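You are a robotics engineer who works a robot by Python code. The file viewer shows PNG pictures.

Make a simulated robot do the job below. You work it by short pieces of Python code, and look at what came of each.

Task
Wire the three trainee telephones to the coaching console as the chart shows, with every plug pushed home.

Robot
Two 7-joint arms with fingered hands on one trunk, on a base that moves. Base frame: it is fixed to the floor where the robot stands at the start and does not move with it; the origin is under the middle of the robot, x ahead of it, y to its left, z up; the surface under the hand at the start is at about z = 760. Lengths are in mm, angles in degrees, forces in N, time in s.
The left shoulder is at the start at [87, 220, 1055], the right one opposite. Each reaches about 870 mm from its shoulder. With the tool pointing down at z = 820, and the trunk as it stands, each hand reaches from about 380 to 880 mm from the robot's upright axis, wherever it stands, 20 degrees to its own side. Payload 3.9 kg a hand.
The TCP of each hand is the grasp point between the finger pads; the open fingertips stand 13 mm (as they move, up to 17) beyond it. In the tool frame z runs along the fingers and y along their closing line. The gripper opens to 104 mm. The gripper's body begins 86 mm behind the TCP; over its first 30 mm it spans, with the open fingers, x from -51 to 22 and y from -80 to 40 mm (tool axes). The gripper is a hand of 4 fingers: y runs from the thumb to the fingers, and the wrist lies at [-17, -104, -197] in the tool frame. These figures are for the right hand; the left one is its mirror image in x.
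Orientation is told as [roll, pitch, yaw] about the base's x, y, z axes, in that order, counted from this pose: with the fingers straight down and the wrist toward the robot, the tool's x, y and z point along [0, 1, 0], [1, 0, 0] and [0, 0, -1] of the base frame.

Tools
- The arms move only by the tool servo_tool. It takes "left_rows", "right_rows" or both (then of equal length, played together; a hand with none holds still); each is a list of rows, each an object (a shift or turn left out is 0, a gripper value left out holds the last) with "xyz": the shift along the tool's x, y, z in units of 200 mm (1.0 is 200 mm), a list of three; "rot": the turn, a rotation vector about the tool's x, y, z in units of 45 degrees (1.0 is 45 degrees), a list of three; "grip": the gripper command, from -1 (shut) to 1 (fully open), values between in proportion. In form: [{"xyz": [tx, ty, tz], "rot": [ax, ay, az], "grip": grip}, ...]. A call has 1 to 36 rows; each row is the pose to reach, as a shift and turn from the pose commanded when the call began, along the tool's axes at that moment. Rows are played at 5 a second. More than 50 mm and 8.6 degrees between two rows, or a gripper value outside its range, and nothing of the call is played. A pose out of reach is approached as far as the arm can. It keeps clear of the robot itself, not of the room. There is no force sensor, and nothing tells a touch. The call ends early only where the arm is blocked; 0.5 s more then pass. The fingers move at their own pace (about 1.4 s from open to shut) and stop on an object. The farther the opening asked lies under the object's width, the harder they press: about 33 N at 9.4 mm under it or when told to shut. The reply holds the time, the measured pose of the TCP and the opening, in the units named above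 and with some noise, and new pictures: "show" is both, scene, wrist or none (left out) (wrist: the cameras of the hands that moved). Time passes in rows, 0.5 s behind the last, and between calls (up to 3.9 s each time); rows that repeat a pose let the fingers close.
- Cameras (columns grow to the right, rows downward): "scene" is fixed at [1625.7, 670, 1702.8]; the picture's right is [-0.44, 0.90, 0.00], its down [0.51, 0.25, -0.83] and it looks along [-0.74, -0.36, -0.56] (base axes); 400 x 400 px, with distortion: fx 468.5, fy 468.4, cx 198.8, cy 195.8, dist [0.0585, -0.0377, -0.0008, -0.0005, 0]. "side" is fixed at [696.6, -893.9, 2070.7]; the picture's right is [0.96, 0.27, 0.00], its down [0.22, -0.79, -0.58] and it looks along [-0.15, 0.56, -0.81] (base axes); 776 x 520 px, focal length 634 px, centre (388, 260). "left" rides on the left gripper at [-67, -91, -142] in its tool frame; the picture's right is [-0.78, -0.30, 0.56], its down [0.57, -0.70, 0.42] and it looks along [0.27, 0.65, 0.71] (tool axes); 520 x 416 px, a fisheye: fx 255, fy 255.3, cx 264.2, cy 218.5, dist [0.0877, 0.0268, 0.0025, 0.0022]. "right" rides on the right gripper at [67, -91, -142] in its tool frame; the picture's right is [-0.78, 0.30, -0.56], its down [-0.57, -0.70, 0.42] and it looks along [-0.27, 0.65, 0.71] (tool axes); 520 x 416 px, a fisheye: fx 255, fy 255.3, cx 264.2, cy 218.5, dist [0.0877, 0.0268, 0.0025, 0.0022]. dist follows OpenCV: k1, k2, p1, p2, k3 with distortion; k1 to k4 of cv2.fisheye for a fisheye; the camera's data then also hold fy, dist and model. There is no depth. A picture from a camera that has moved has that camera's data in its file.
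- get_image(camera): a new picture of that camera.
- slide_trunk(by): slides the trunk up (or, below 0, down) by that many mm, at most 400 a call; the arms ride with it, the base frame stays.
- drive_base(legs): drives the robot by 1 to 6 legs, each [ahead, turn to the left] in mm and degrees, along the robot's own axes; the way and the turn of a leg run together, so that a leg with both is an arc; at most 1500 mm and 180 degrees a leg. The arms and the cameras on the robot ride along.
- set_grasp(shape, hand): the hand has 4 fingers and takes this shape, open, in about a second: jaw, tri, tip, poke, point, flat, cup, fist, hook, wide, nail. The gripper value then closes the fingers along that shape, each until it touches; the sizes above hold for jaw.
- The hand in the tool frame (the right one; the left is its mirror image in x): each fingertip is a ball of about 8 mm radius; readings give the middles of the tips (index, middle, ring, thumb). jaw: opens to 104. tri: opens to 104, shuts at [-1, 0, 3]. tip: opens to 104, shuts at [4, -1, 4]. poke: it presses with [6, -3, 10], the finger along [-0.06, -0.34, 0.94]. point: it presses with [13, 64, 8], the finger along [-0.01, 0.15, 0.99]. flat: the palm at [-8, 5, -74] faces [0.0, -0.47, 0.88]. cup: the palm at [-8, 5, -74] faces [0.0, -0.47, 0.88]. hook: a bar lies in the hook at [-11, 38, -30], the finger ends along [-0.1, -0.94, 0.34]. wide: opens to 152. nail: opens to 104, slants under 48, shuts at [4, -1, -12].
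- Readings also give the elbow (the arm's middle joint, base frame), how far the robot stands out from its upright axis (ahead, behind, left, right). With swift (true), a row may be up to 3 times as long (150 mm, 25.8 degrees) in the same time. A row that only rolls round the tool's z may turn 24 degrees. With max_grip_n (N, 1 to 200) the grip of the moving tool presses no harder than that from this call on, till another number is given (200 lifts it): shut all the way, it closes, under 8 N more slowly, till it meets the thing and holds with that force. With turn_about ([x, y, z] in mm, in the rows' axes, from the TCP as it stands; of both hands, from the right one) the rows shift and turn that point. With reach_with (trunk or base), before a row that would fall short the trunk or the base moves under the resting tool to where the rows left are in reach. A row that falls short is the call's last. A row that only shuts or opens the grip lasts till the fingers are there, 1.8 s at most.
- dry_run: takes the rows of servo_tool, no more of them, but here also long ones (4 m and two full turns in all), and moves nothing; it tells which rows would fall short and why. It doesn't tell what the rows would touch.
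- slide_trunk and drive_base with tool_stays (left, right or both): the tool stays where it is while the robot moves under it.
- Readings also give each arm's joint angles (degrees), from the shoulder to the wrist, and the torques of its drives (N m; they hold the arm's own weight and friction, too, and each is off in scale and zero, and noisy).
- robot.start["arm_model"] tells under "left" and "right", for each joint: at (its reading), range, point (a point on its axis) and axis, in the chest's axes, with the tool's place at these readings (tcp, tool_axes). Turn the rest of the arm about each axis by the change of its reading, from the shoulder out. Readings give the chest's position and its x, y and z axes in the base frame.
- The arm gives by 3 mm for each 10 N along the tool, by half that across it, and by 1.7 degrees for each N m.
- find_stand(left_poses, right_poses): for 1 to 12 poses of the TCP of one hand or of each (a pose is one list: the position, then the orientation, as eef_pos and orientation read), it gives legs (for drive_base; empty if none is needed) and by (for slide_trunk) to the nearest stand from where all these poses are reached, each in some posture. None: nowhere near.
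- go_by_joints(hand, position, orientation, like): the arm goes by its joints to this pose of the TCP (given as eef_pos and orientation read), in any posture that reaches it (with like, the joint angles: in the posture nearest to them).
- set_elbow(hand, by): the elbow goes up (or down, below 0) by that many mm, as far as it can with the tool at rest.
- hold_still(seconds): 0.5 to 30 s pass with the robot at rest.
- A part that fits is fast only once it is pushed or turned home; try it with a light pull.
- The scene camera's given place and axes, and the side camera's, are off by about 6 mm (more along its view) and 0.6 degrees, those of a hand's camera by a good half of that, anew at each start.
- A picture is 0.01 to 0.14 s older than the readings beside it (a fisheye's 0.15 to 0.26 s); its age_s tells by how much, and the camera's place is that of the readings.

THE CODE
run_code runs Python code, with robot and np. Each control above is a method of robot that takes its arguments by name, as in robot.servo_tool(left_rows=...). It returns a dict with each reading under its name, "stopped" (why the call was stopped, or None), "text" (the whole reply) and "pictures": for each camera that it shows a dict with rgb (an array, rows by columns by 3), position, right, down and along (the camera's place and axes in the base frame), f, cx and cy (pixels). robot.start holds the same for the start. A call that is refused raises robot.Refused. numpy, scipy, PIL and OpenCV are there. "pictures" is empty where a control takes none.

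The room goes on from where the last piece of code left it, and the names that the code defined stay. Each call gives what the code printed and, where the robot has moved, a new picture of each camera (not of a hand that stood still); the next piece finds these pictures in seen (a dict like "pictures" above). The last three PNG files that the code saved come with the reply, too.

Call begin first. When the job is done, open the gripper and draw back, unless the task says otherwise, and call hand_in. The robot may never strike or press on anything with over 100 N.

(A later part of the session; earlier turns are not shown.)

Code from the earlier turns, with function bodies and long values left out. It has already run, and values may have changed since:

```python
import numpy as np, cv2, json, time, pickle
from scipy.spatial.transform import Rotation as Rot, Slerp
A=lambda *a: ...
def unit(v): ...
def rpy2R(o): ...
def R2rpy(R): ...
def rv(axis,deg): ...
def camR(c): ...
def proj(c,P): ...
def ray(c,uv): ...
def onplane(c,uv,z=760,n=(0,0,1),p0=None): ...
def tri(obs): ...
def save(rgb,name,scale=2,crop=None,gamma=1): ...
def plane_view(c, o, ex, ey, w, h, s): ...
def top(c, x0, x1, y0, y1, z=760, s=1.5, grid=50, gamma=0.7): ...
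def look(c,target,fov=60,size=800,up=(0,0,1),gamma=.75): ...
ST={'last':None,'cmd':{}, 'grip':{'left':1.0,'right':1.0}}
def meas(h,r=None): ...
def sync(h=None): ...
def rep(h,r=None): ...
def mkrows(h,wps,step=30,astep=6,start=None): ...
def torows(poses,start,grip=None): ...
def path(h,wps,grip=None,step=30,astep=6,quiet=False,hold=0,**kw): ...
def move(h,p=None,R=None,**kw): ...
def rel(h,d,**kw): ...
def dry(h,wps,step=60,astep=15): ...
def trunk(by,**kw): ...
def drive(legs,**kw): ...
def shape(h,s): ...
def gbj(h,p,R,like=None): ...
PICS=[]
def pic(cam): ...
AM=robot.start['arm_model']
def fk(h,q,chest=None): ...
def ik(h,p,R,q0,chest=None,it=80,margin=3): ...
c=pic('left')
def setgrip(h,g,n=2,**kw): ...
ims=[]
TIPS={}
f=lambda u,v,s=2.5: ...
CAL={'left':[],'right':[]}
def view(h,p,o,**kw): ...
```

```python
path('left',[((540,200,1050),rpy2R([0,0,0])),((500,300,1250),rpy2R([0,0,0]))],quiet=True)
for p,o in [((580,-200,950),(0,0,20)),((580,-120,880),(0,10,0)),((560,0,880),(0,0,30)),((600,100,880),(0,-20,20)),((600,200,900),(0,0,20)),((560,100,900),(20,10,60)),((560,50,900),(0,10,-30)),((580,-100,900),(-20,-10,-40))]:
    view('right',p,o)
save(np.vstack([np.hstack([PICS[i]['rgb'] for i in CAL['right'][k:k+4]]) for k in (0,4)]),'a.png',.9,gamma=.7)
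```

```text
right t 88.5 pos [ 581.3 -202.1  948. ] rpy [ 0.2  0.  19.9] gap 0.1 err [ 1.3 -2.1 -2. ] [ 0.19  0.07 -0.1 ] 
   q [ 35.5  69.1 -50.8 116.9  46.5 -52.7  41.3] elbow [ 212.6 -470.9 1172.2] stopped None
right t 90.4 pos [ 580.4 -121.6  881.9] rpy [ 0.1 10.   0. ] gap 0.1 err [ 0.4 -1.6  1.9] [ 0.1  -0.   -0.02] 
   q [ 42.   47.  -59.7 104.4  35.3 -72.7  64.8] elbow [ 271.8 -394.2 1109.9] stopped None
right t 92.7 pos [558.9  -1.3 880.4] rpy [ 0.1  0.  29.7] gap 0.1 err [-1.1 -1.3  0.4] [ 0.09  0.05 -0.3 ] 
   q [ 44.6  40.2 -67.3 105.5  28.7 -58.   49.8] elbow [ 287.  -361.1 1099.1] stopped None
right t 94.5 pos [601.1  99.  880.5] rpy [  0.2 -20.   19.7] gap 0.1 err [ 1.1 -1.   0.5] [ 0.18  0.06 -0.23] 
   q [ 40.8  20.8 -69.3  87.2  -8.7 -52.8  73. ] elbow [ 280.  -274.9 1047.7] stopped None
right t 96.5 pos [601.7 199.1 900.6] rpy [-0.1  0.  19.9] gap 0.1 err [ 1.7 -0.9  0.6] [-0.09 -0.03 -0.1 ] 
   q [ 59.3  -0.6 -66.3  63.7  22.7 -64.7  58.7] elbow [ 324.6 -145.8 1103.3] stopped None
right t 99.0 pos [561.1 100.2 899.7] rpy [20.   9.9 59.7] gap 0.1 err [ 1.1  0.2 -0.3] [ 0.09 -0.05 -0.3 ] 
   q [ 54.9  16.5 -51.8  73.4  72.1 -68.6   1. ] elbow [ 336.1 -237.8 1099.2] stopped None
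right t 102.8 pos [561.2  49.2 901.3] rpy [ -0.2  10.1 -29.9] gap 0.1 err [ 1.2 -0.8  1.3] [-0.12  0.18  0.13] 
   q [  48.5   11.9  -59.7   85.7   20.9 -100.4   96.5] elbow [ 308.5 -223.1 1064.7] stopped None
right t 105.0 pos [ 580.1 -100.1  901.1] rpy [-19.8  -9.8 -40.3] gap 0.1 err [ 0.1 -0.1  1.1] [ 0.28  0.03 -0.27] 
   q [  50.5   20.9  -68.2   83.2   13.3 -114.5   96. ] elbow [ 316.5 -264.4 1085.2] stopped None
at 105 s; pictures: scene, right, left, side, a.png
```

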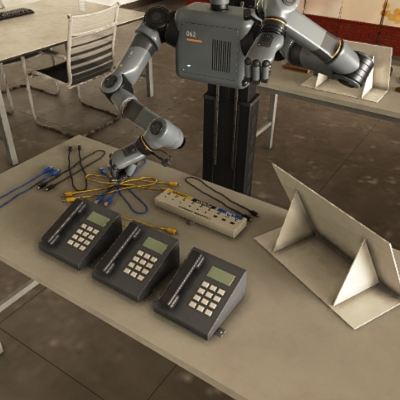

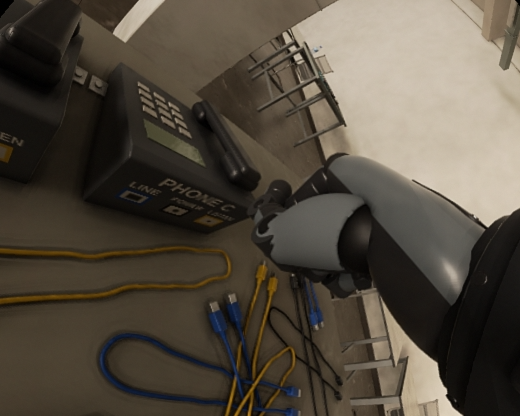

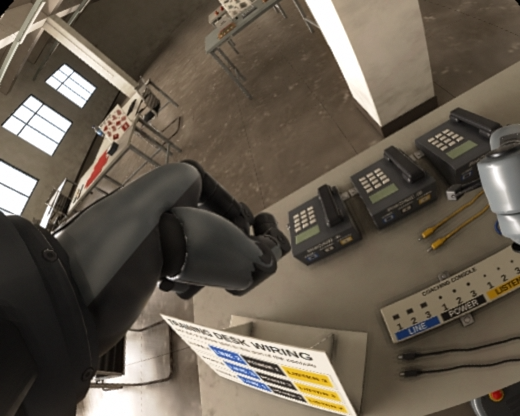

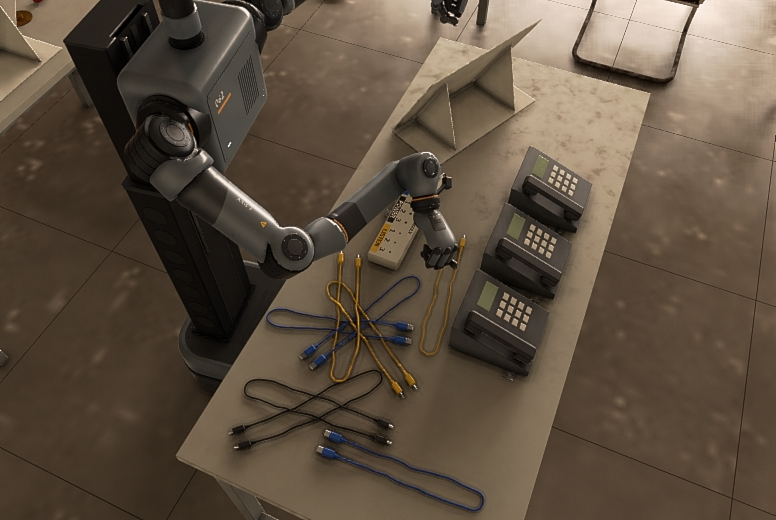

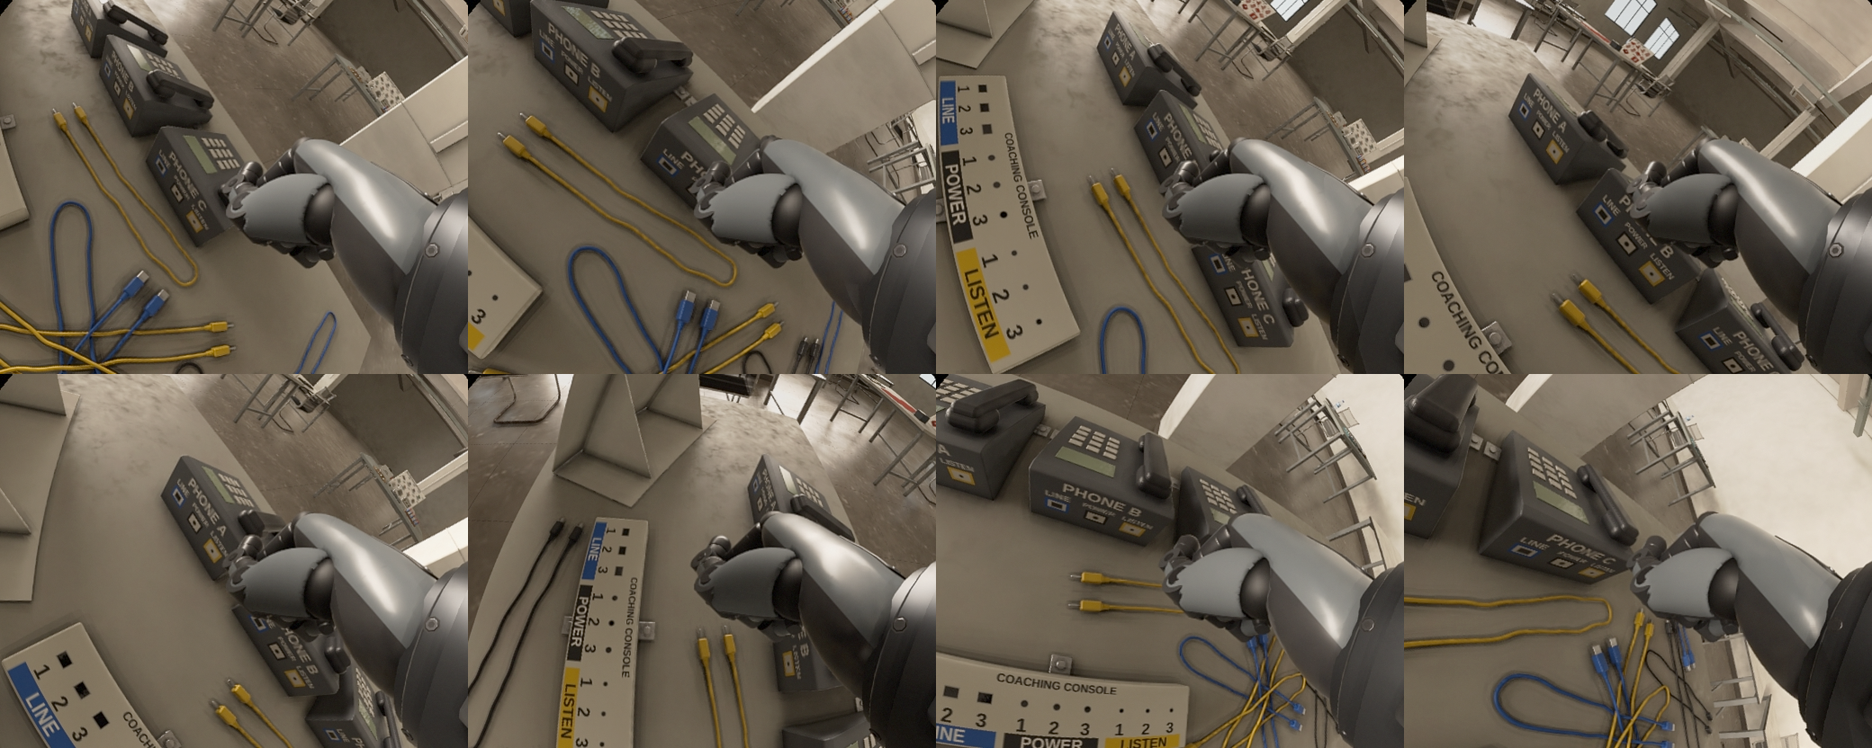

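```python
lib4=r'''
def axes(hd):
    a=np.radians(hd); return A(np.cos(a),np.sin(a),0),A(-np.sin(a),np.cos(a),0)
Z=A(0,0,1)
def sock_axes(k):
    e1,e2=axes(HD[k[0]] if k[0] in HD else HD['K'])
    return (-e2,-e1,Z) if k[0]=='K' else (-e2,-Z,-e1)   # right, down, outward normal
def detect(c,k,W=36,s=5,search=8):
    ex,ey,n=sock_axes(k); p=SK[k]; uv=proj(c,p)
    v=unit(A(c['position'])-p)
    if not(10<uv[0]<c['rgb'].shape[1]-10 and 10<uv[1]<c['rgb'].shape[0]-10) or v@n<.3: return None
    im=plane_view(c,p,ex,ey,W,W,s); g=im.astype(np.float32)[...,:2].mean(2)
    t=k[1]; big=k[0]=='K'
    u=(np.arange(int(22*s))+.5)/s-11; U,V=np.meshgrid(u,u)
    if t=='L': hole=(abs(U)<6.5)&(abs(V)<4.7); m=(abs(U)<9.5)&(abs(V)<7)
    else: hole=np.hypot(U,V)<(3.2 if t=='P' else 2.3); m=(abs(U)<7.5)&(abs(V)<6.5)
    px=np.linalg.norm(A(c['position'])-p)/c['f']
    T=cv2.GaussianBlur(1-hole.astype(np.float32),(0,0),max(.5,.8*px)*s)
    ys,xs=np.where(m); T=T[ys.min():ys.max()+1,xs.min():xs.max()+1]
    res=cv2.matchTemplate(g,T,cv2.TM_CCOEFF_NORMED)
    yy,xx=np.mgrid[:res.shape[0],:res.shape[1]]
    ox=(xx+T.shape[1]/2)/s-W/2; oy=(yy+T.shape[0]/2)/s-W/2
    res2=np.where(np.hypot(ox,oy)<search,res,-1)
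    j,i=np.unravel_index(res2.argmax(),res.shape); dx,dy=ox[j,i],oy[j,i]
    if 0<i<res.shape[1]-1 and 0<j<res.shape[0]-1:
        a,b,d=res[j,i-1:i+2]; dx+=np.clip(.5*(a-d)/(a-2*b+d-1e-9),-1,1)/s
        a,b,d=res[j-1:j+2,i]; dy+=np.clip(.5*(a-d)/(a-2*b+d-1e-9),-1,1)/s
    q=p+dx*ex+dy*ey
    return dict(uv=proj(c,q),d=(dx,dy),score=float(res[j,i]),im=im,q=q)
'''
open('lib4.py','w').write(lib4); exec(lib4)
HD={'K':-8.3,'A':-8.3,'B':-8.3,'C':-8.3}
e1,e2=axes(-8.3)
SK={}
for k,d in zip(['KL1','KL2','KL3','KP1','KP2','KP3','KY1','KY2','KY3'],[132,100,68,32,0,-32,-68,-100,-132]): SK[k]=A(474.8,129.9,800)+d*e2
for ph,d in zip('ABC',[220,0,-220]):
    for t,dd in zip('LPY',[48,0,-48]): SK[ph+t]=A(692,99,798)+(d+dd)*e2
def sheet(ids,cams=None,W=36,s=2.5,search=10):
    rows=[]
    for i in ids:
        c=cams(i) if cams else PICS[i]; row=[]
        for k in SK:
            d=detect(c,k,search=search); t=np.zeros((90,90,3),np.uint8)
            if d:
                t=cv2.resize((255*(d['im']/255.)**.7).astype(np.uint8),(90,90),interpolation=cv2.INTER_AREA)
                cv2.drawMarker(t,(int(45+d['d'][0]*2.5),int(45+d['d'][1]*2.5)),(0,255,0) if d['score']>.75 else (255,0,0),0,7,1)
            row.append(t)
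        rows.append(np.hstack(row))
    return np.vstack(rows)
save(sheet(CAL['left']+CAL['right']),'a.png',1)
```

```text
at 105 s; pictures: a.png
```

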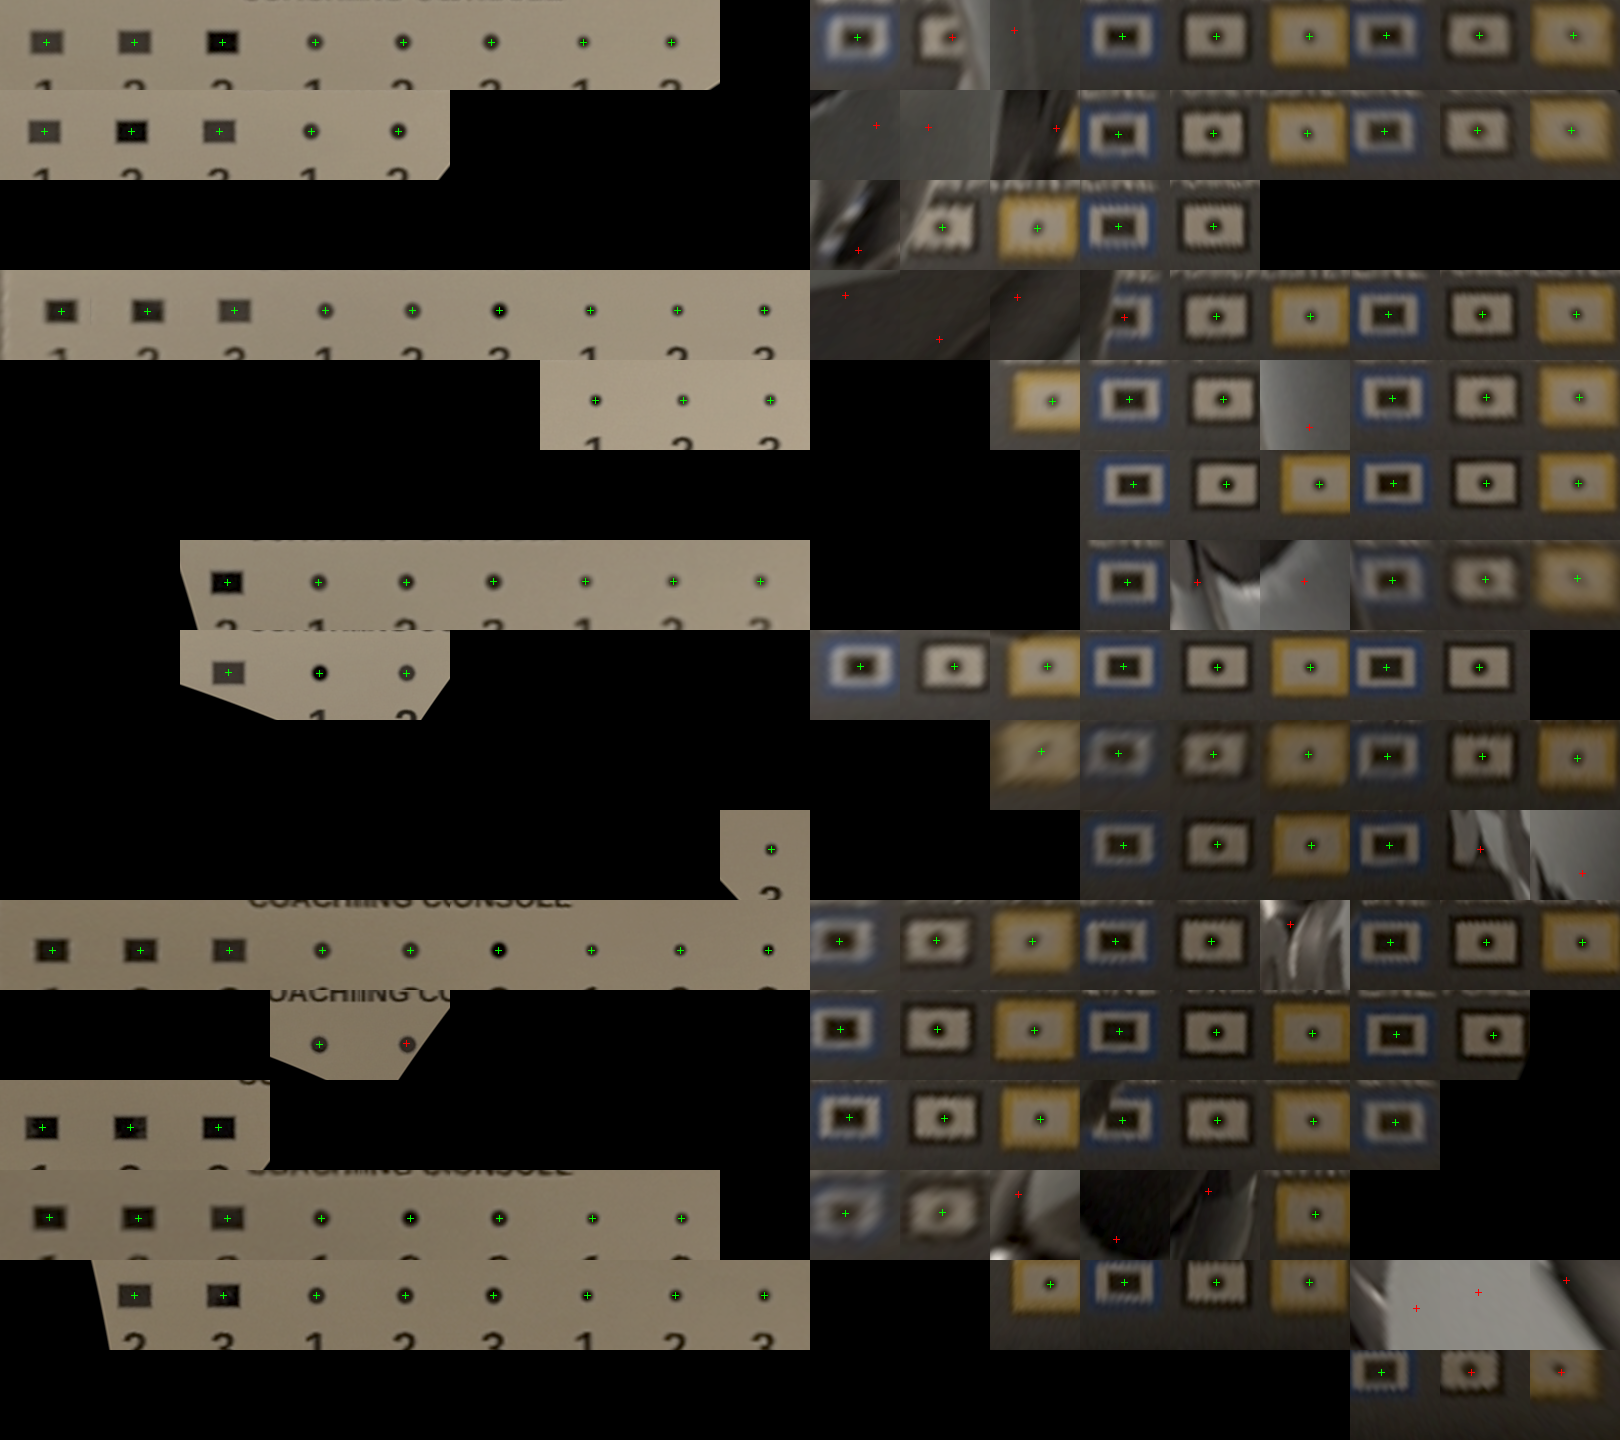

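```python
from scipy.optimize import least_squares
OBS=[]
for h in CAL:
    for i in CAL[h]:
        for k in SK:
            d=detect(PICS[i],k,search=10)
            if d and d['score']>.78: OBS.append((i,k,d['uv']))
print(len(OBS))
keys=list(SK)
def adj(c,x):
    R=camR(c); c2=dict(c); c2['position']=A(c['position'])+R@x[:3]; R2=R@Rot.from_rotvec(np.radians(x[3:6])).as_matrix()
    c2['right'],c2['down'],c2['along']=R2.T
    if len(x)>6:
        c2['f']=c['f']*(1+x[6]/100); c2['fy']=c['fy']*(1+x[6]/100); c2['cx']=c['cx']+x[7]; c2['cy']=c['cy']+x[8]
    return c2
ids=sorted(set(o[0] for o in OBS))
def resid(x,nc,pv,full=False):
    P=x[:54].reshape(18,3); m={'left':x[54:54+nc],'right':x[54+nc:54+2*nc]}; out=[]
    V=x[54+2*nc:].reshape(-1,6)
    for j,i in enumerate(ids):
        c=adj(PICS[i],m[PICS[i]['cam']])
        if pv: c=adj(c,V[j])
        o=[q for q in OBS if q[0]==i]
        out.append((proj(c,P[[keys.index(q[1]) for q in o]])-A([q[2] for q in o])))
    if full: return out
    pri=[np.r_[m[h][:3]/4,m[h][3:6]/.4,m[h][6:]/1] for h in m]
    if pv: pri.append((V/A(.7,.7,.7,.15,.15,.15)).ravel())
    return np.r_[np.concatenate(out).ravel()/.15,np.concatenate(pri)]
for nc,pv in [(6,0),(9,0),(6,1),(9,1)]:
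    x0=np.r_[A([SK[k] for k in keys]).ravel(),np.zeros(2*nc+(6*len(ids) if pv else 0))]
    s=least_squares(resid,x0,args=(nc,pv),loss='soft_l1')
    o=resid(s.x,nc,pv,True)
    print(nc,pv,'rms',np.sqrt((np.concatenate(o)**2).mean()),s.x[54:54+2*nc])
    print(' per view mean',[np.round(q.mean(0),1).tolist() for q in o])
    if nc==6: print(np.round(s.x[:54].reshape(18,3),1).tolist())
    if nc==6 and pv: print(s.x[66:].reshape(-1,6)); sol=s
```

```text
153
6 0 rms 0.5360120609749502 [ 1.38 -2.04 -3.74 -0.1   0.08  0.02  1.41  2.27  1.78 -0.19 -0.03 -0.22]
 per view mean [[0.3, 0.0], [0.1, -0.7], [0.4, -0.2], [-0.1, -0.0], [-0.2, 0.0], [0.2, 1.2], [-0.6, -0.4], [0.1, 1.1], [-0.1, 0.1], [0.2, -0.5], [0.4, 0.2], [0.7, -0.6], [-0.3, -0.2], [-0.2, -0.3], [-0.3, 0.4], [0.2, 1.1]]
[[492.9, 259.4, 792.8], [488.4, 227.7, 793.0], [484.0, 195.7, 793.6], [478.2, 158.5, 793.0], [473.9, 126.6, 793.7], [469.2, 95.0, 792.6], [463.7, 57.3, 793.0], [459.1, 25.5, 793.0], [454.6, -6.0, 793.2], [729.6, 362.3, 799.6], [722.6, 313.3, 799.1], [716.0, 263.8, 799.0], [698.7, 145.0, 799.3], [691.3, 95.4, 799.6], [684.2, 45.7, 799.7], [666.6, -72.3, 800.1], [659.7, -121.8, 800.0], [652.4, -170.9, 800.2]]
9 0 rms 0.528986671450079 [ 0.72 -3.36 -5.63  0.43 -0.16 -0.02  0.51 -1.4  -3.28  0.98  2.65  3.43 -0.5  -0.13 -0.26 -0.43 -0.72  1.66]
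 per view mean [[0.3, -0.0], [0.0, -0.7], [0.5, -0.0], [-0.0, 0.0], [-0.2, 0.1], [0.2, 1.2], [-0.6, -0.4], [0.0, 1.1], [-0.1, 0.2], [0.1, -0.7], [0.4, 0.2], [0.7, -0.6], [-0.3, -0.3], [-0.1, -0.2], [-0.3, 0.3], [0.1, 0.9]]
6 1 rms 0.05592454358837589 [ 0.99 -1.99 -3.12 -0.23 -0.03 -0.09  1.71  1.72  1.75 -0.06 -0.16 -0.34]
 per view mean [[0.0, 0.0], [0.0, -0.0], [0.0, -0.0], [0.0, 0.0], [-0.0, 0.0], [-0.0, 0.0], [0.0, 0.0], [-0.0, 0.0], [-0.0, -0.0], [0.0, -0.0], [0.0, -0.0], [0.0, -0.0], [0.0, 0.0], [0.0, -0.0], [-0.0, 0.0], [-0.0, 0.0]]
[[492.9, 259.5, 794.4], [488.4, 228.0, 794.4], [484.0, 196.3, 794.4], [478.6, 158.8, 794.4], [474.2, 127.2, 794.4], [469.7, 95.5, 794.3], [464.4, 58.0, 794.2], [459.9, 26.3, 794.2], [455.5, -5.4, 794.1], [728.3, 363.2, 800.5], [721.8, 314.2, 800.3], [714.9, 264.8, 800.0], [698.2, 146.1, 800.3], [691.4, 96.7, 800.2], [684.5, 47.3, 800.0], [667.7, -71.2, 800.3], [660.9, -120.8, 800.1], [653.9, -170.2, 800.0]]
[[ 0.72 -0.16  0.58 -0.05  0.05 -0.05]
 [ 0.41 -0.54 -0.01  0.1   0.04  0.05]
 [ 0.39 -0.14  0.1   0.02  0.05 -0.01]
 [-0.29 -0.15 -0.91  0.08 -0.06  0.01]
 [-0.09 -0.14  0.33 -0.08 -0.06 -0.03]
 [-0.24  0.81 -0.31 -0.11  0.    0.05]
 [-0.18 -0.11  0.79  0.07 -0.02 -0.02]
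 [-0.5   0.81 -1.12 -0.06 -0.01 -0.02]
 [ 0.53  0.24 -0.01  0.07  0.03 -0.07]
 [ 0.33 -0.07 -0.43  0.11 -0.02  0.08]
 [ 0.88  0.06 -0.09  0.01  0.02  0.1 ]
 [ 0.02 -0.93  1.77 -0.05  0.02 -0.05]
 [-0.61 -0.53 -0.09 -0.09 -0.   -0.03]
 [-0.17 -0.07  0.03  0.04  0.04 -0.03]
 [-0.56  0.97 -0.02 -0.03 -0.07  0.02]
 [-0.18  0.36 -0.07 -0.06 -0.04 -0.03]]
9 1 rms 0.038259445234398545 [ 0.64 -2.04 -2.69 -0.16 -0.13 -0.09 -0.23 -0.72 -0.31  1.38  0.93  1.83  0.14 -0.3  -0.33 -0.08 -1.01 -1.74]
 per view mean [[0.0, 0.0], [0.0, -0.0], [0.0, -0.0], [0.0, -0.0], [-0.0, -0.0], [-0.0, 0.0], [0.0, -0.0], [-0.0, -0.0], [-0.0, 0.0], [0.0, -0.0], [0.0, -0.0], [0.0, 0.0], [-0.0, -0.0], [0.0, -0.0], [-0.0, 0.0], [-0.0, 0.0]]
at 105 s; pictures: none, as the robot has not moved
```

```python
for i in ids:
    c=PICS[i]; p,R=c['meas']; print(c['cam'],R.T@(A(c['position'])-p),np.degrees(Rot.from_matrix((R.T@camR(c))@(PICS[CAL[c['cam']][0]]['meas'][1].T@camR(PICS[CAL[c['cam']][0]])).T).as_rotvec()))
MOUNT={'left':sol.x[54:60].copy(),'right':sol.x[60:66].copy()}
PF=sol.x[:54].reshape(18,3)
HD={k:-8.0 for k in 'KABC'}; e1,e2=axes(-8.0)
for k,d in zip(['KL1','KL2','KL3','KP1','KP2','KP3','KY1','KY2','KY3'],[134,102,70,32,0,-32,-70,-102,-134]): SK[k]=A(474.2,127.2,794.3)+d*e2
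for ph,d in zip('ABC',[220,0,-220]):
    for t,dd in zip('LPY',[50,0,-50]): SK[ph+t]=A(691.3,96.6,800.2)+(d+dd)*e2
print((A([SK[k] for k in keys])-PF).T)
def cal(c): return adj(c,MOUNT[c['cam']])
def localize(c,search=5,ks=None,verbose=True,thr=.8):
    c1=cal(c); ob=[]
    for k in (ks or SK):
        d=detect(c1,k,search=search)
        if d and d['score']>thr: ob.append((k,d['uv']))
    if not ob:
        if verbose: print('no sockets seen')
        return c1
    P=A([SK[k] for k,_ in ob]); U=A([u for _,u in ob])
    s=least_squares(lambda x:np.r_[(proj(adj(c1,x),P)-U).ravel()/.12,x/A(.9,.9,.9,.12,.12,.12)],np.zeros(6),loss='soft_l1')
    c2=adj(c1,s.x); c2['obs']=ob
    if verbose: print('loc',c['cam'],[k for k,_ in ob],'shift',camR(c1)@s.x[:3],s.x[3:],'rms %.2f'%np.sqrt(((proj(c2,P)-U)**2).mean()))
    return c2
LC={i:localize(PICS[i],verbose=False) for i in ids}
L=CAL['left']; Rr=CAL['right']
save(np.vstack([np.hstack([top(LC[i],560,640,50,150,z=766,s=5,grid=10) for i in ii]) for ii in ([L[3],L[5],L[7]],[Rr[3],Rr[4],Rr[6]])]),'a.png',1)
```

```text
left [ -65.53  -90.33 -143.94] [0. 0. 0.]
left [ -67.08  -91.96 -143.05] [-0.1   0.1   0.03]
left [ -67.3   -91.01 -143.82] [0.11 0.12 0.16]
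left [ -67.69  -90.96 -142.57] [0.22 0.05 0.02]
left [ -66.88  -92.45 -143.3 ] [-0.03 -0.01  0.08]
left [ -67.48  -89.69 -144.  ] [ 0.02  0.03 -0.  ]
left [ -67.31  -91.24 -144.27] [ 0.07  0.1  -0.08]
left [ -66.88  -88.42 -141.81] [0.11 0.03 0.07]
right [  66.96  -91.65 -142.37] [0. 0. 0.]
right [  67.65  -89.47 -142.21] [ 0.09 -0.2  -0.1 ]
right [  67.23  -90.39 -143.08] [ 0.08 -0.11 -0.14]
right [  66.31  -91.27 -144.09] [-0.02  0.04 -0.16]
right [  66.05  -90.01 -142.12] [-0.02  0.05 -0.07]
right [  66.23  -91.73 -143.47] [ 0.1  -0.04  0.01]
right [  67.23  -88.81 -143.18] [ 0.06 -0.02  0.  ]
right [  67.57  -88.24 -142.56] [ 0.03 -0.29 -0.24]
[[-0.08 -0.05 -0.01  0.06  0.05  0.04  0.1   0.08  0.07  0.58  0.16  0.1   0.04 -0.06 -0.16 -0.01 -0.17 -0.16]
 [ 0.36  0.22  0.19  0.08  0.05 -0.02 -0.07 -0.07 -0.08  0.75  0.23  0.18  0.02 -0.13 -0.19 -0.51 -0.49 -0.61]
 [-0.11 -0.14 -0.11 -0.1  -0.06 -0.04  0.06  0.12  0.21 -0.31 -0.08  0.16 -0.08  0.01  0.22 -0.09  0.08  0.21]]
at 105 s; pictures: a.png
```

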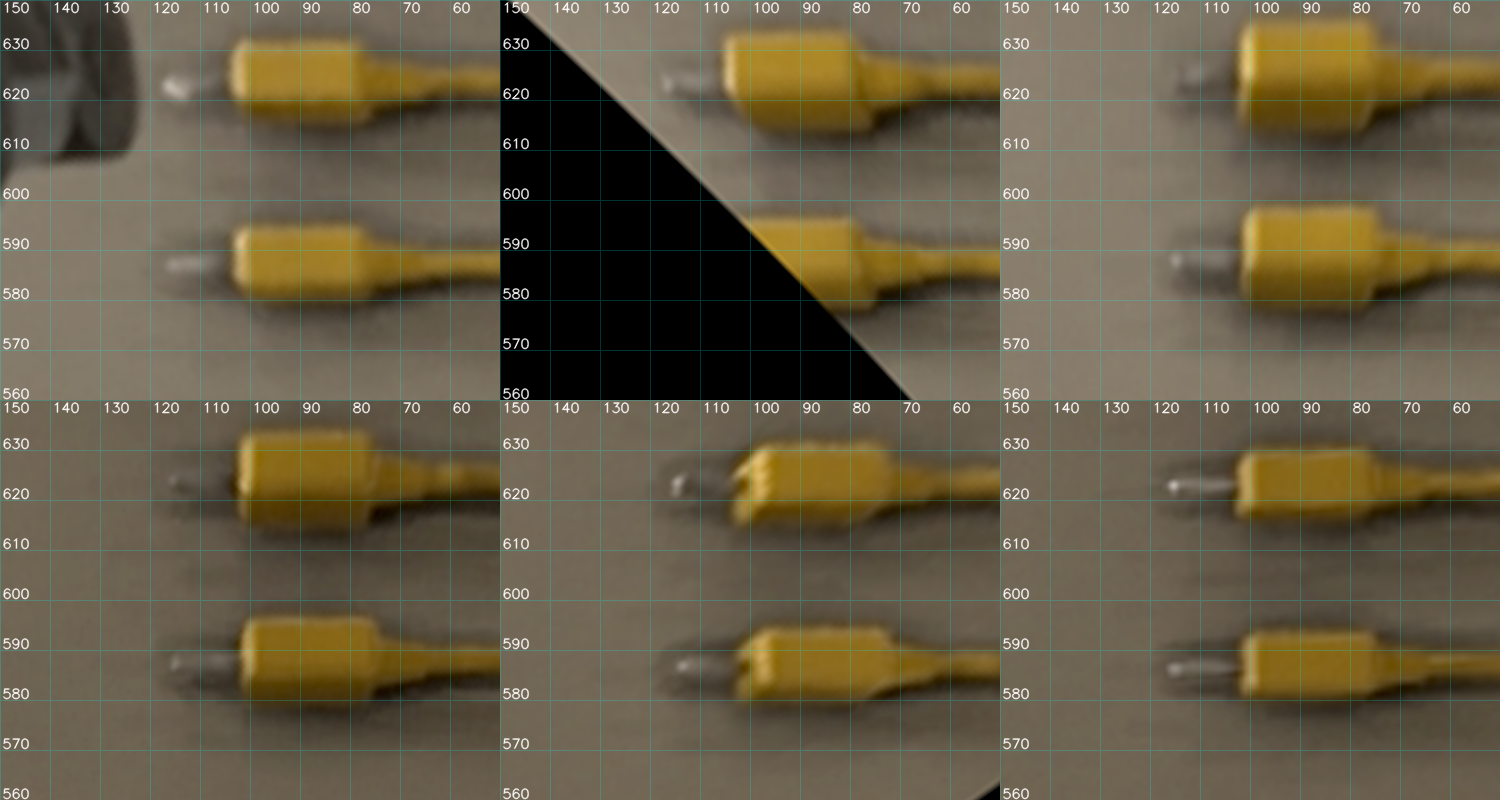

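```python
for h in CAL:
    for nm in ['meas','cmd']:
        D=A([PICS[i][nm][1].T@(LC[i]['position']-PICS[i][nm][0]) for i in CAL[h]]); print(h,nm,D.mean(0),D.std(0))
    D=A([(LC[i]['position']-cal(PICS[i])['position']) for i in CAL[h]]); print(h,'cam',D.mean(0),D.std(0))
    D=A([fk(h,ST['last'][h+'_joint angles'])[0]-meas(h)[0]]); print(D)
for p,o in [((560,-240,850),(0,10,-30)),((600,-270,850),(0,20,0)),((560,-200,850),(0,-20,0))]:
    view('right',p,o)
cs=[localize(PICS[i]) for i in CAL['right'][-3:]]
save(np.hstack([top(c,480,590,-250,-150,z=766,s=5,grid=10) for c in cs]),'a.png',1)
```

```text
left meas [ -69.66  -91.78 -146.26] [0.64 0.84 0.45]
left cmd [ -71.67  -92.08 -146.89] [0.83 0.73 0.7 ]
left cam [-0.1   0.01  0.26] [0.63 0.43 0.52]
[[ 0.34 -0.15 -1.06]]
right meas [  63.92  -89.75 -142.15] [0.53 1.06 0.52]
right cmd [  62.94  -89.12 -142.71] [1.12 1.52 1.04]
right cam [0.07 0.06 0.39] [0.84 0.64 0.4 ]
[[-0.46 -0.79 -0.81]]
right t 107.0 pos [ 561.  -241.3  851.2] rpy [  0.    9.8 -29.9] gap 0.1 err [ 1.  -1.3  1.2] [-0.1  -0.17  0.1 ] 
   q [ 26.9  52.2 -48.8 106.1  27.  -79.5  83.2] elbow [ 209.1 -425.5 1087.3] stopped None
right t 109.1 pos [ 600.9 -271.1  850.5] rpy [ 0.2 19.8  0. ] gap 0.1 err [ 0.9 -1.1  0.5] [ 0.19 -0.2  -0.07] 
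   q [ 37.6  53.7 -49.5  90.2  53.1 -68.3  40.2] elbow [ 248.7 -421.2 1119.4] stopped None
right t 111.5 pos [ 560.4 -201.3  850.8] rpy [  0.1 -20.   -0.3] gap 0.1 err [ 0.4 -1.3  0.8] [ 0.09 -0.   -0.27] 
   q [  8.   50.6 -46.8 109.1 -17.6 -47.3  77.9] elbow [ 128.5 -430.5 1053.8] stopped None
loc right ['CL', 'CP', 'CY'] shift [-0.5   0.64  0.56] [-0.02 -0.06  0.03] rms 0.03
loc right ['CL', 'CP', 'CY'] shift [-0.37 -0.46  0.39] [ 0.01 -0.   -0.06] rms 0.04
loc right ['BL', 'BP', 'BY', 'CL', 'CP', 'CY'] shift [-0.57  0.48  0.7 ] [ 0.08 -0.08  0.11] rms 0.03
at 112 s; pictures: scene, right, side, a.png
```

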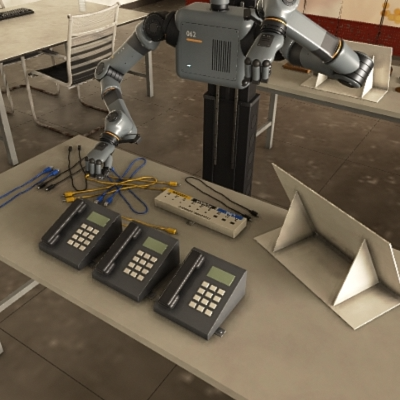

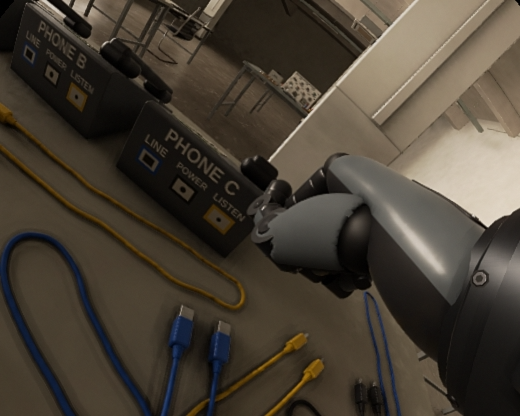

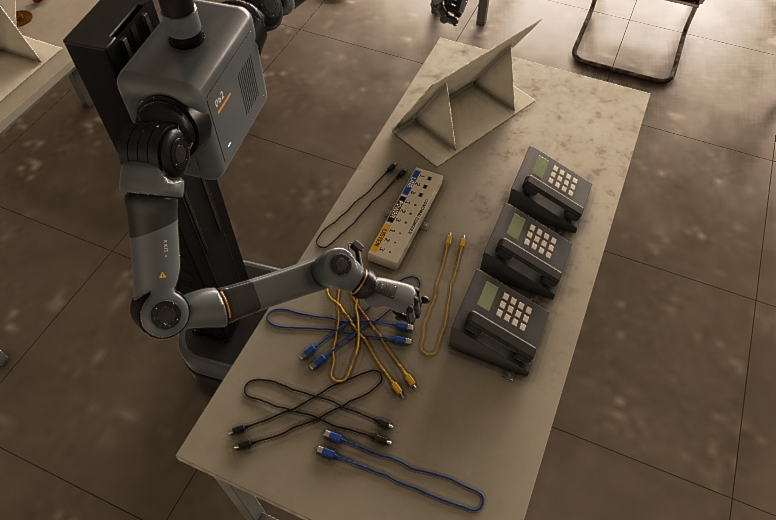

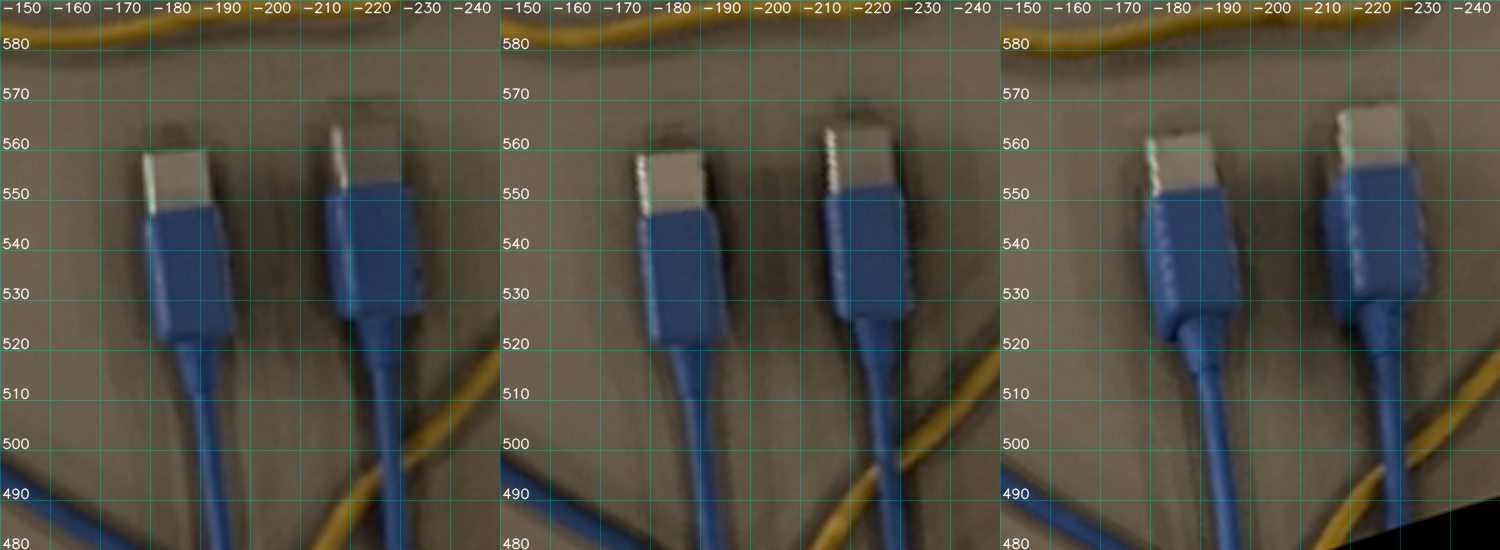

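```python
lib5=r'''
from scipy.optimize import least_squares
def graspR(h,a,n,alpha,side=1,skew=0):
    # a: plug axis toward tip; n: plug's up (side the hand is on); side=+1 index side toward the tip
    a=unit(a); n=unit(A(n)-a*(A(n)@a)); al=np.radians(alpha)
    z=np.cos(al)*a-np.sin(al)*n; i=side*(np.sin(al)*a+np.cos(al)*n)
    x=i if h=='right' else -i; y=np.cross(z,x)
    R=np.array([x,y,z]).T
    return R@rv((0,0,1),skew if h=='right' else -skew)
def _fk(h,q,chest):
    m=AMX[h]; Rm=np.eye(3); t=np.zeros(3); pts=np.zeros((7,3)); axs=np.zeros((7,3))
    for i in range(7):
        p=m['p'][i]; pts[i]=Rm@p+t; axs[i]=Rm@m['a'][i]; th=np.radians(q[i]-m['at'][i])
        Ri=np.eye(3)+np.sin(th)*m['K'][i]+(1-np.cos(th))*m['K2'][i]
        t=t+Rm@(p-Ri@p); Rm=Rm@Ri
    c,C=chest
    return C@(Rm@m['tcp']+t)+c, C@Rm@m['T'], pts@C.T+c, axs@C.T
AMX={}
for h in AM:
    m=AM[h]; a=A([unit(v) for v in m['axis']]); K=A([[[0,-v[2],v[1]],[v[2],0,-v[0]],[-v[1],v[0],0]] for v in a])
    AMX[h]=dict(p=A(m['point']),a=a,K=K,K2=K@K,at=m['at'],tcp=A(m['tcp']),T=A(m['tool_axes']).T)
def chestnow(): return (A(ST['last']['chest position']),A(ST['last']['chest axes']).T)
def fk(h,q,chest=None): return _fk(h,q,chest or chestnow())
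def rlog(M):
    v=A(M[2,1]-M[1,2],M[0,2]-M[2,0],M[1,0]-M[0,1])/2; s=np.linalg.norm(v); c=(np.trace(M)-1)/2
    return v*np.arctan2(s,c)/s if s>1e-9 else v
def ik(h,p,R,q0,chest=None,it=60,margin=2):
    chest=chest or chestnow()
    rg=A(AM[h]['range']); q=A(q0).copy(); lo=rg[:,0]+margin; hi=rg[:,1]-margin
    for k in range(it):
        pp,RR,pts,axs=_fk(h,q,chest)
        e=np.r_[p-pp,300*rlog(R@RR.T)]
        J=np.vstack([np.cross(axs,pp-pts).T,300*axs.T])
        Ji=J.T@np.linalg.inv(J@J.T+100*np.eye(6))
        g=.3*(np.exp(-(q-rg[:,0])/15)-np.exp(-(rg[:,1]-q)/15))*(k<it-10)
        dq=Ji@e+(np.eye(7)-Ji@J)@g
        dq*=min(1,.35/(np.abs(dq).max()+1e-9))
        q=np.clip(q+np.degrees(dq),lo,hi)
    pp,RR,pts,axs=_fk(h,q,chest)
    err=np.linalg.norm(np.r_[p-pp,300*rlog(R@RR.T)])
    return q,err,float(np.min(np.minimum(q-rg[:,0],rg[:,1]-q))),pts
SEEDS=[[40,55,-50,105,30,-65,60],[30,60,-20,100,90,-60,0],[40,60,-50,100,-40,-60,130],[30,70,-30,100,30,40,-60],[30,70,0,90,100,-40,-90],[30,60,-50,90,-60,50,100],[60,90,-70,90,100,-90,60]]
def bestik(h,p,R,chest=None,seeds=None):
    best=None
    for s in (seeds or SEEDS):
        q,e,m,pts=ik(h,A(p),R,s,chest)
        if e<2 and pts[3:5,2].min()>860 and (best is None or m>best[1]): best=(q,m,pts)
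    return best
'''
open('lib5.py','w').write(lib5); exec(lib5)
t0=time.time()
for h in ['right','left']:
  for side in (1,-1):
    for al in (45,80):
        out=[]
        for k in ['AL','AY','BP','CL','CY']:
            o=[]
            for cz in (1050,1250):
                b=bestik(h,SK[k]-15*e1,graspR(h,e1,Z,al,side),(A(0,0,cz),np.eye(3)))
                o.append(int(b[1]) if b else -1)
            out.append((k,o))
        print(h,side,al,out)
print(time.time()-t0)
for h in ['right','left']:
  for side in (1,-1):
    for az in (180,-90,90,0):
        out=[]
        for k in ['KL1','KP2','KY3']:
            o=[]
            for cz in (1050,1250):
                b=bestik(h,SK[k]+15*Z,graspR(h,-Z,axes(az-8)[0],45,side),(A(0,0,cz),np.eye(3)))
                o.append(int(b[1]) if b else -1)
            out.append((k,o))
        print(h,side,'hand at azimuth',az,out)
```

```text
right 1 45 [('AL', [-1, -1]), ('AY', [-1, -1]), ('BP', [-1, -1]), ('CL', [26, 23]), ('CY', [28, 32])]
right 1 80 [('AL', [-1, -1]), ('AY', [-1, -1]), ('BP', [-1, -1]), ('CL', [19, -1]), ('CY', [24, 33])]
right -1 45 [('AL', [-1, -1]), ('AY', [18, -1]), ('BP', [55, 37]), ('CL', [42, 64]), ('CY', [48, 68])]
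right -1 80 [('AL', [-1, -1]), ('AY', [-1, -1]), ('BP', [45, -1]), ('CL', [59, 57]), ('CY', [56, 63])]
left 1 45 [('AL', [36, 34]), ('AY', [-1, 30]), ('BP', [-1, 21]), ('CL', [9, -1]), ('CY', [2, -1])]
left 1 80 [('AL', [40, 42]), ('AY', [35, 36]), ('BP', [28, 28]), ('CL', [19, -1]), ('CY', [-1, -1])]
left -1 45 [('AL', [50, -1]), ('AY', [62, 43]), ('BP', [64, 59]), ('CL', [61, 47]), ('CY', [51, 31])]
left -1 80 [('AL', [-1, -1]), ('AY', [31, -1]), ('BP', [46, 25]), ('CL', [50, -1]), ('CY', [34, -1])]
26.404847860336304
right 1 hand at azimuth 180 [('KL1', [34, 21]), ('KP2', [22, 47]), ('KY3', [3, 34])]
right 1 hand at azimuth -90 [('KL1', [30, -1]), ('KP2', [49, 39]), ('KY3', [47, 49])]
right 1 hand at azimuth 90 [('KL1', [-1, -1]), ('KP2', [11, -1]), ('KY3', [25, 17])]
right 1 hand at azimuth 0 [('KL1', [-1, -1]), ('KP2', [-1, -1]), ('KY3', [-1, -1])]
right -1 hand at azimuth 180 [('KL1', [-1, -1]), ('KP2', [11, -1]), ('KY3', [23, 18])]
right -1 hand at azimuth -90 [('KL1', [35, 24]), ('KP2', [20, 46]), ('KY3', [4, 38])]
right -1 hand at azimuth 90 [('KL1', [-1, -1]), ('KP2', [-1, -1]), ('KY3', [-1, -1])]
right -1 hand at azimuth 0 [('KL1', [-1, -1]), ('KP2', [41, -1]), ('KY3', [42, 38])]
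left 1 hand at azimuth 180 [('KL1', [30, 52]), ('KP2', [19, 43]), ('KY3', [16, 39])]
left 1 hand at azimuth -90 [('KL1', [10, 42]), ('KP2', [10, 32]), ('KY3', [26, 18])]
left 1 hand at azimuth 90 [('KL1', [9, 12]), ('KP2', [20, 24]), ('KY3', [30, 33])]
left 1 hand at azimuth 0 [('KL1', [11, 16]), ('KP2', [8, 11]), ('KY3', [-1, -1])]
left -1 hand at azimuth 180 [('KL1', [-1, 32]), ('KP2', [-1, 30]), ('KY3', [-1, 19])]
left -1 hand at azimuth -90 [('KL1', [12, 16]), ('KP2', [8, 10]), ('KY3', [-1, -1])]
left -1 hand at azimuth 90 [('KL1', [33, 47]), ('KP2', [16, 46]), ('KY3', [10, 41])]
left -1 hand at azimuth 0 [('KL1', [8, -1]), ('KP2', [20, 16]), ('KY3', [30, 23])]
at 112 s; pictures: none, as the robot has not moved
```

```python
lib6=r'''
CT={}
def camtool(h):
    ii=[i for i in CAL[h] if i in LC]
    p=np.mean([PICS[i]['meas'][1].T@(LC[i]['position']-PICS[i]['meas'][0]) for i in ii],0)
    R=Rot.from_matrix([PICS[i]['meas'][1].T@camR(LC[i]) for i in ii]).mean().as_matrix()
    return p,R
def vcam(h,p,R):
    c=dict(PICS[CAL[h][0]]); pc,Rc=CT[h]; c['position']=p+R@pc; c['right'],c['down'],c['along']=(R@Rc).T; return c
def toolpose(c):
    pc,Rc=CT[c['cam']]; R=camR(c)@Rc.T; return A(c['position'])-R@pc,R
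def obspose(h,T,C,pix,Rnear):
    pc,Rc=CT[h]; c=vcam(h,A(0,0,0),np.eye(3)); d_t=ray(c,pix); d=unit(A(T)-A(C))
    v=Rnear@d_t; ax=np.cross(v,d); R=Rot.from_rotvec(unit(ax)*np.arctan2(np.linalg.norm(ax),v@d)).as_matrix()@Rnear
    return A(C)-R@pc,R
def snap(h,loc=True,**kw):
    ST['last']=robot.hold_still(seconds=.5); c=pic(h)
    return localize(c,**kw) if loc else cal(c)
def setgrip(h,g,n=2,**kw):
    r=robot.servo_tool(**{h+'_rows':[{'grip':float(g)}]*n},**kw); ST['last']=r; ST['grip'][h]=g; return r
def gridview(c,o,ex,ey,w,h,s,grid=10,gamma=.65,lab=True):
    im=plane_view(c,o,ex,ey,w,h,s); im=(255*(im/255.)**gamma).astype(np.uint8); ov=im.copy()
    us=np.arange(-(w//2//grid)*grid,w/2,grid); vs=np.arange(-(h//2//grid)*grid,h/2,grid)
    for u in us: q=int(round((u+w/2)*s-.5)); cv2.line(ov,(q,0),(q,im.shape[0]),(0,255,255),1)
    for v in vs: q=int(round((v+h/2)*s-.5)); cv2.line(ov,(0,q),(im.shape[1],q),(0,255,255),1)
    im=cv2.addWeighted(im,.8,ov,.2,0)
    if lab:
        for u in us: cv2.putText(im,'%d'%u,(int((u+w/2)*s)+2,11),0,.4,(255,255,255),1,cv2.LINE_AA)
        for v in vs: cv2.putText(im,'%d'%v,(2,int((v+h/2)*s)-2),0,.4,(255,255,255),1,cv2.LINE_AA)
    return im
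'''
open('lib6.py','w').write(lib6); exec(lib6)
for h in CAL: CT[h]=camtool(h)
move('right',(560,-100,1000),rpy2R([0,0,0]),quiet=True)
shape('right','tip'); setgrip('right',-.62,max_grip_n=200)
pL,RL=obspose('left',(540,-100,1040),(540,130,1130),(400,130),rpy2R([0,0,-30])); print(pL,R2rpy(RL))
dry('left',[(pL,RL)])
```

```text
[[11.9, 54.8, 4.4], [-11.4, -4.1, -46.2], [-30.6, -7.4, -54.7], [2.6, -52.9, 4.7]] 95.4
[619.3   36.99 989.55] [-26.58 -11.48 -48.08]
7 every row is in reach
left fingertips at the last pose, as now bent (base frame): [[622.0, 59.0, 1042.0], [634.0, 71.0, 1033.0], [647.0, 85.0, 1029.0], [618.0, 21.0, 1019.0]]
at 116 s; pictures: scene, right, side
```

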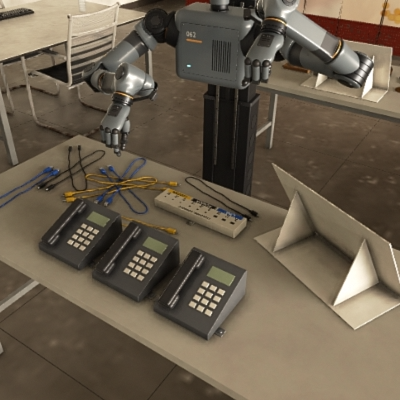

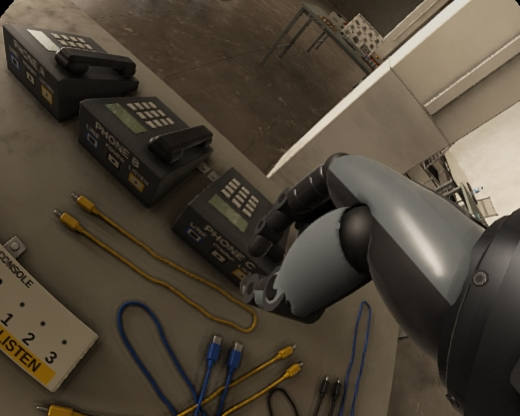

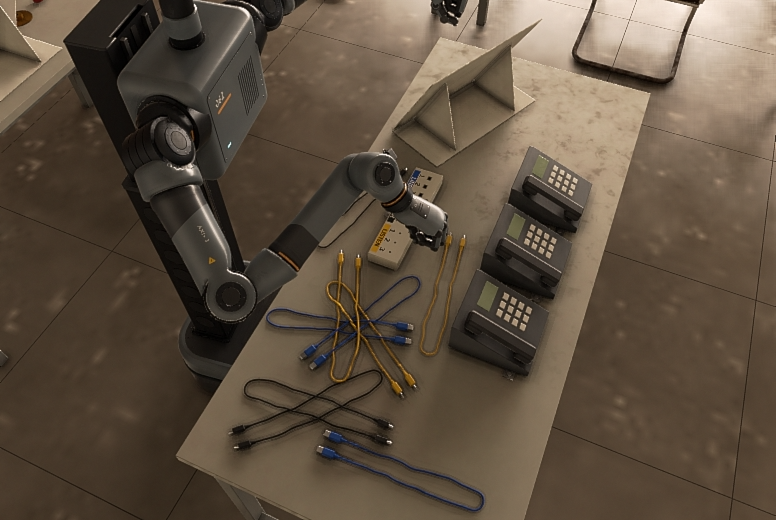

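```python
path('left',[((560,200,1150),rpy2R([0,0,-20])),(pL,RL)])
cL=snap('left',loc=False); p,R=meas('right')
v1=gridview(cL,p+R@A(4,0,-40),-R[:,1],R[:,2],200,160,4)
move('right',(560,-120,1000),rpy2R([0,0,0])@rv((0,0,1),-60))
cL2=snap('left',loc=False); p2,R2=meas('right')
v2=look(cL2,p2+R2@A(0,0,-40),fov=50,size=640)
save(np.hstack([v1,v2]),'a.png',1)
```

```text
left t 120.2 pos [619.8  34.9 991.7] rpy [-27.  -11.4 -48.1] gap 0.0 err [ 0.5  -2.09  2.15] [-0.22  0.37 -0.1 ] 
   q [ 41.6  35.7 -30.5  88.6  86.  -62.4  -8.2] elbow [ 289.3  352.  1091.6] stopped None
right t 123.0 pos [ 560.3 -122.2 1001. ] rpy [-0.2  0.  60.1] gap 18.7 err [ 0.3 -2.2  1. ] [-0.1  -0.17  0.1 ] 
   q [ 37.9  55.6 -35.7 114.   74.  -66.5  -8.2] elbow [ 247.1 -436.4 1134.3] stopped None
at 123 s; pictures: scene, right, left, side, a.png
```

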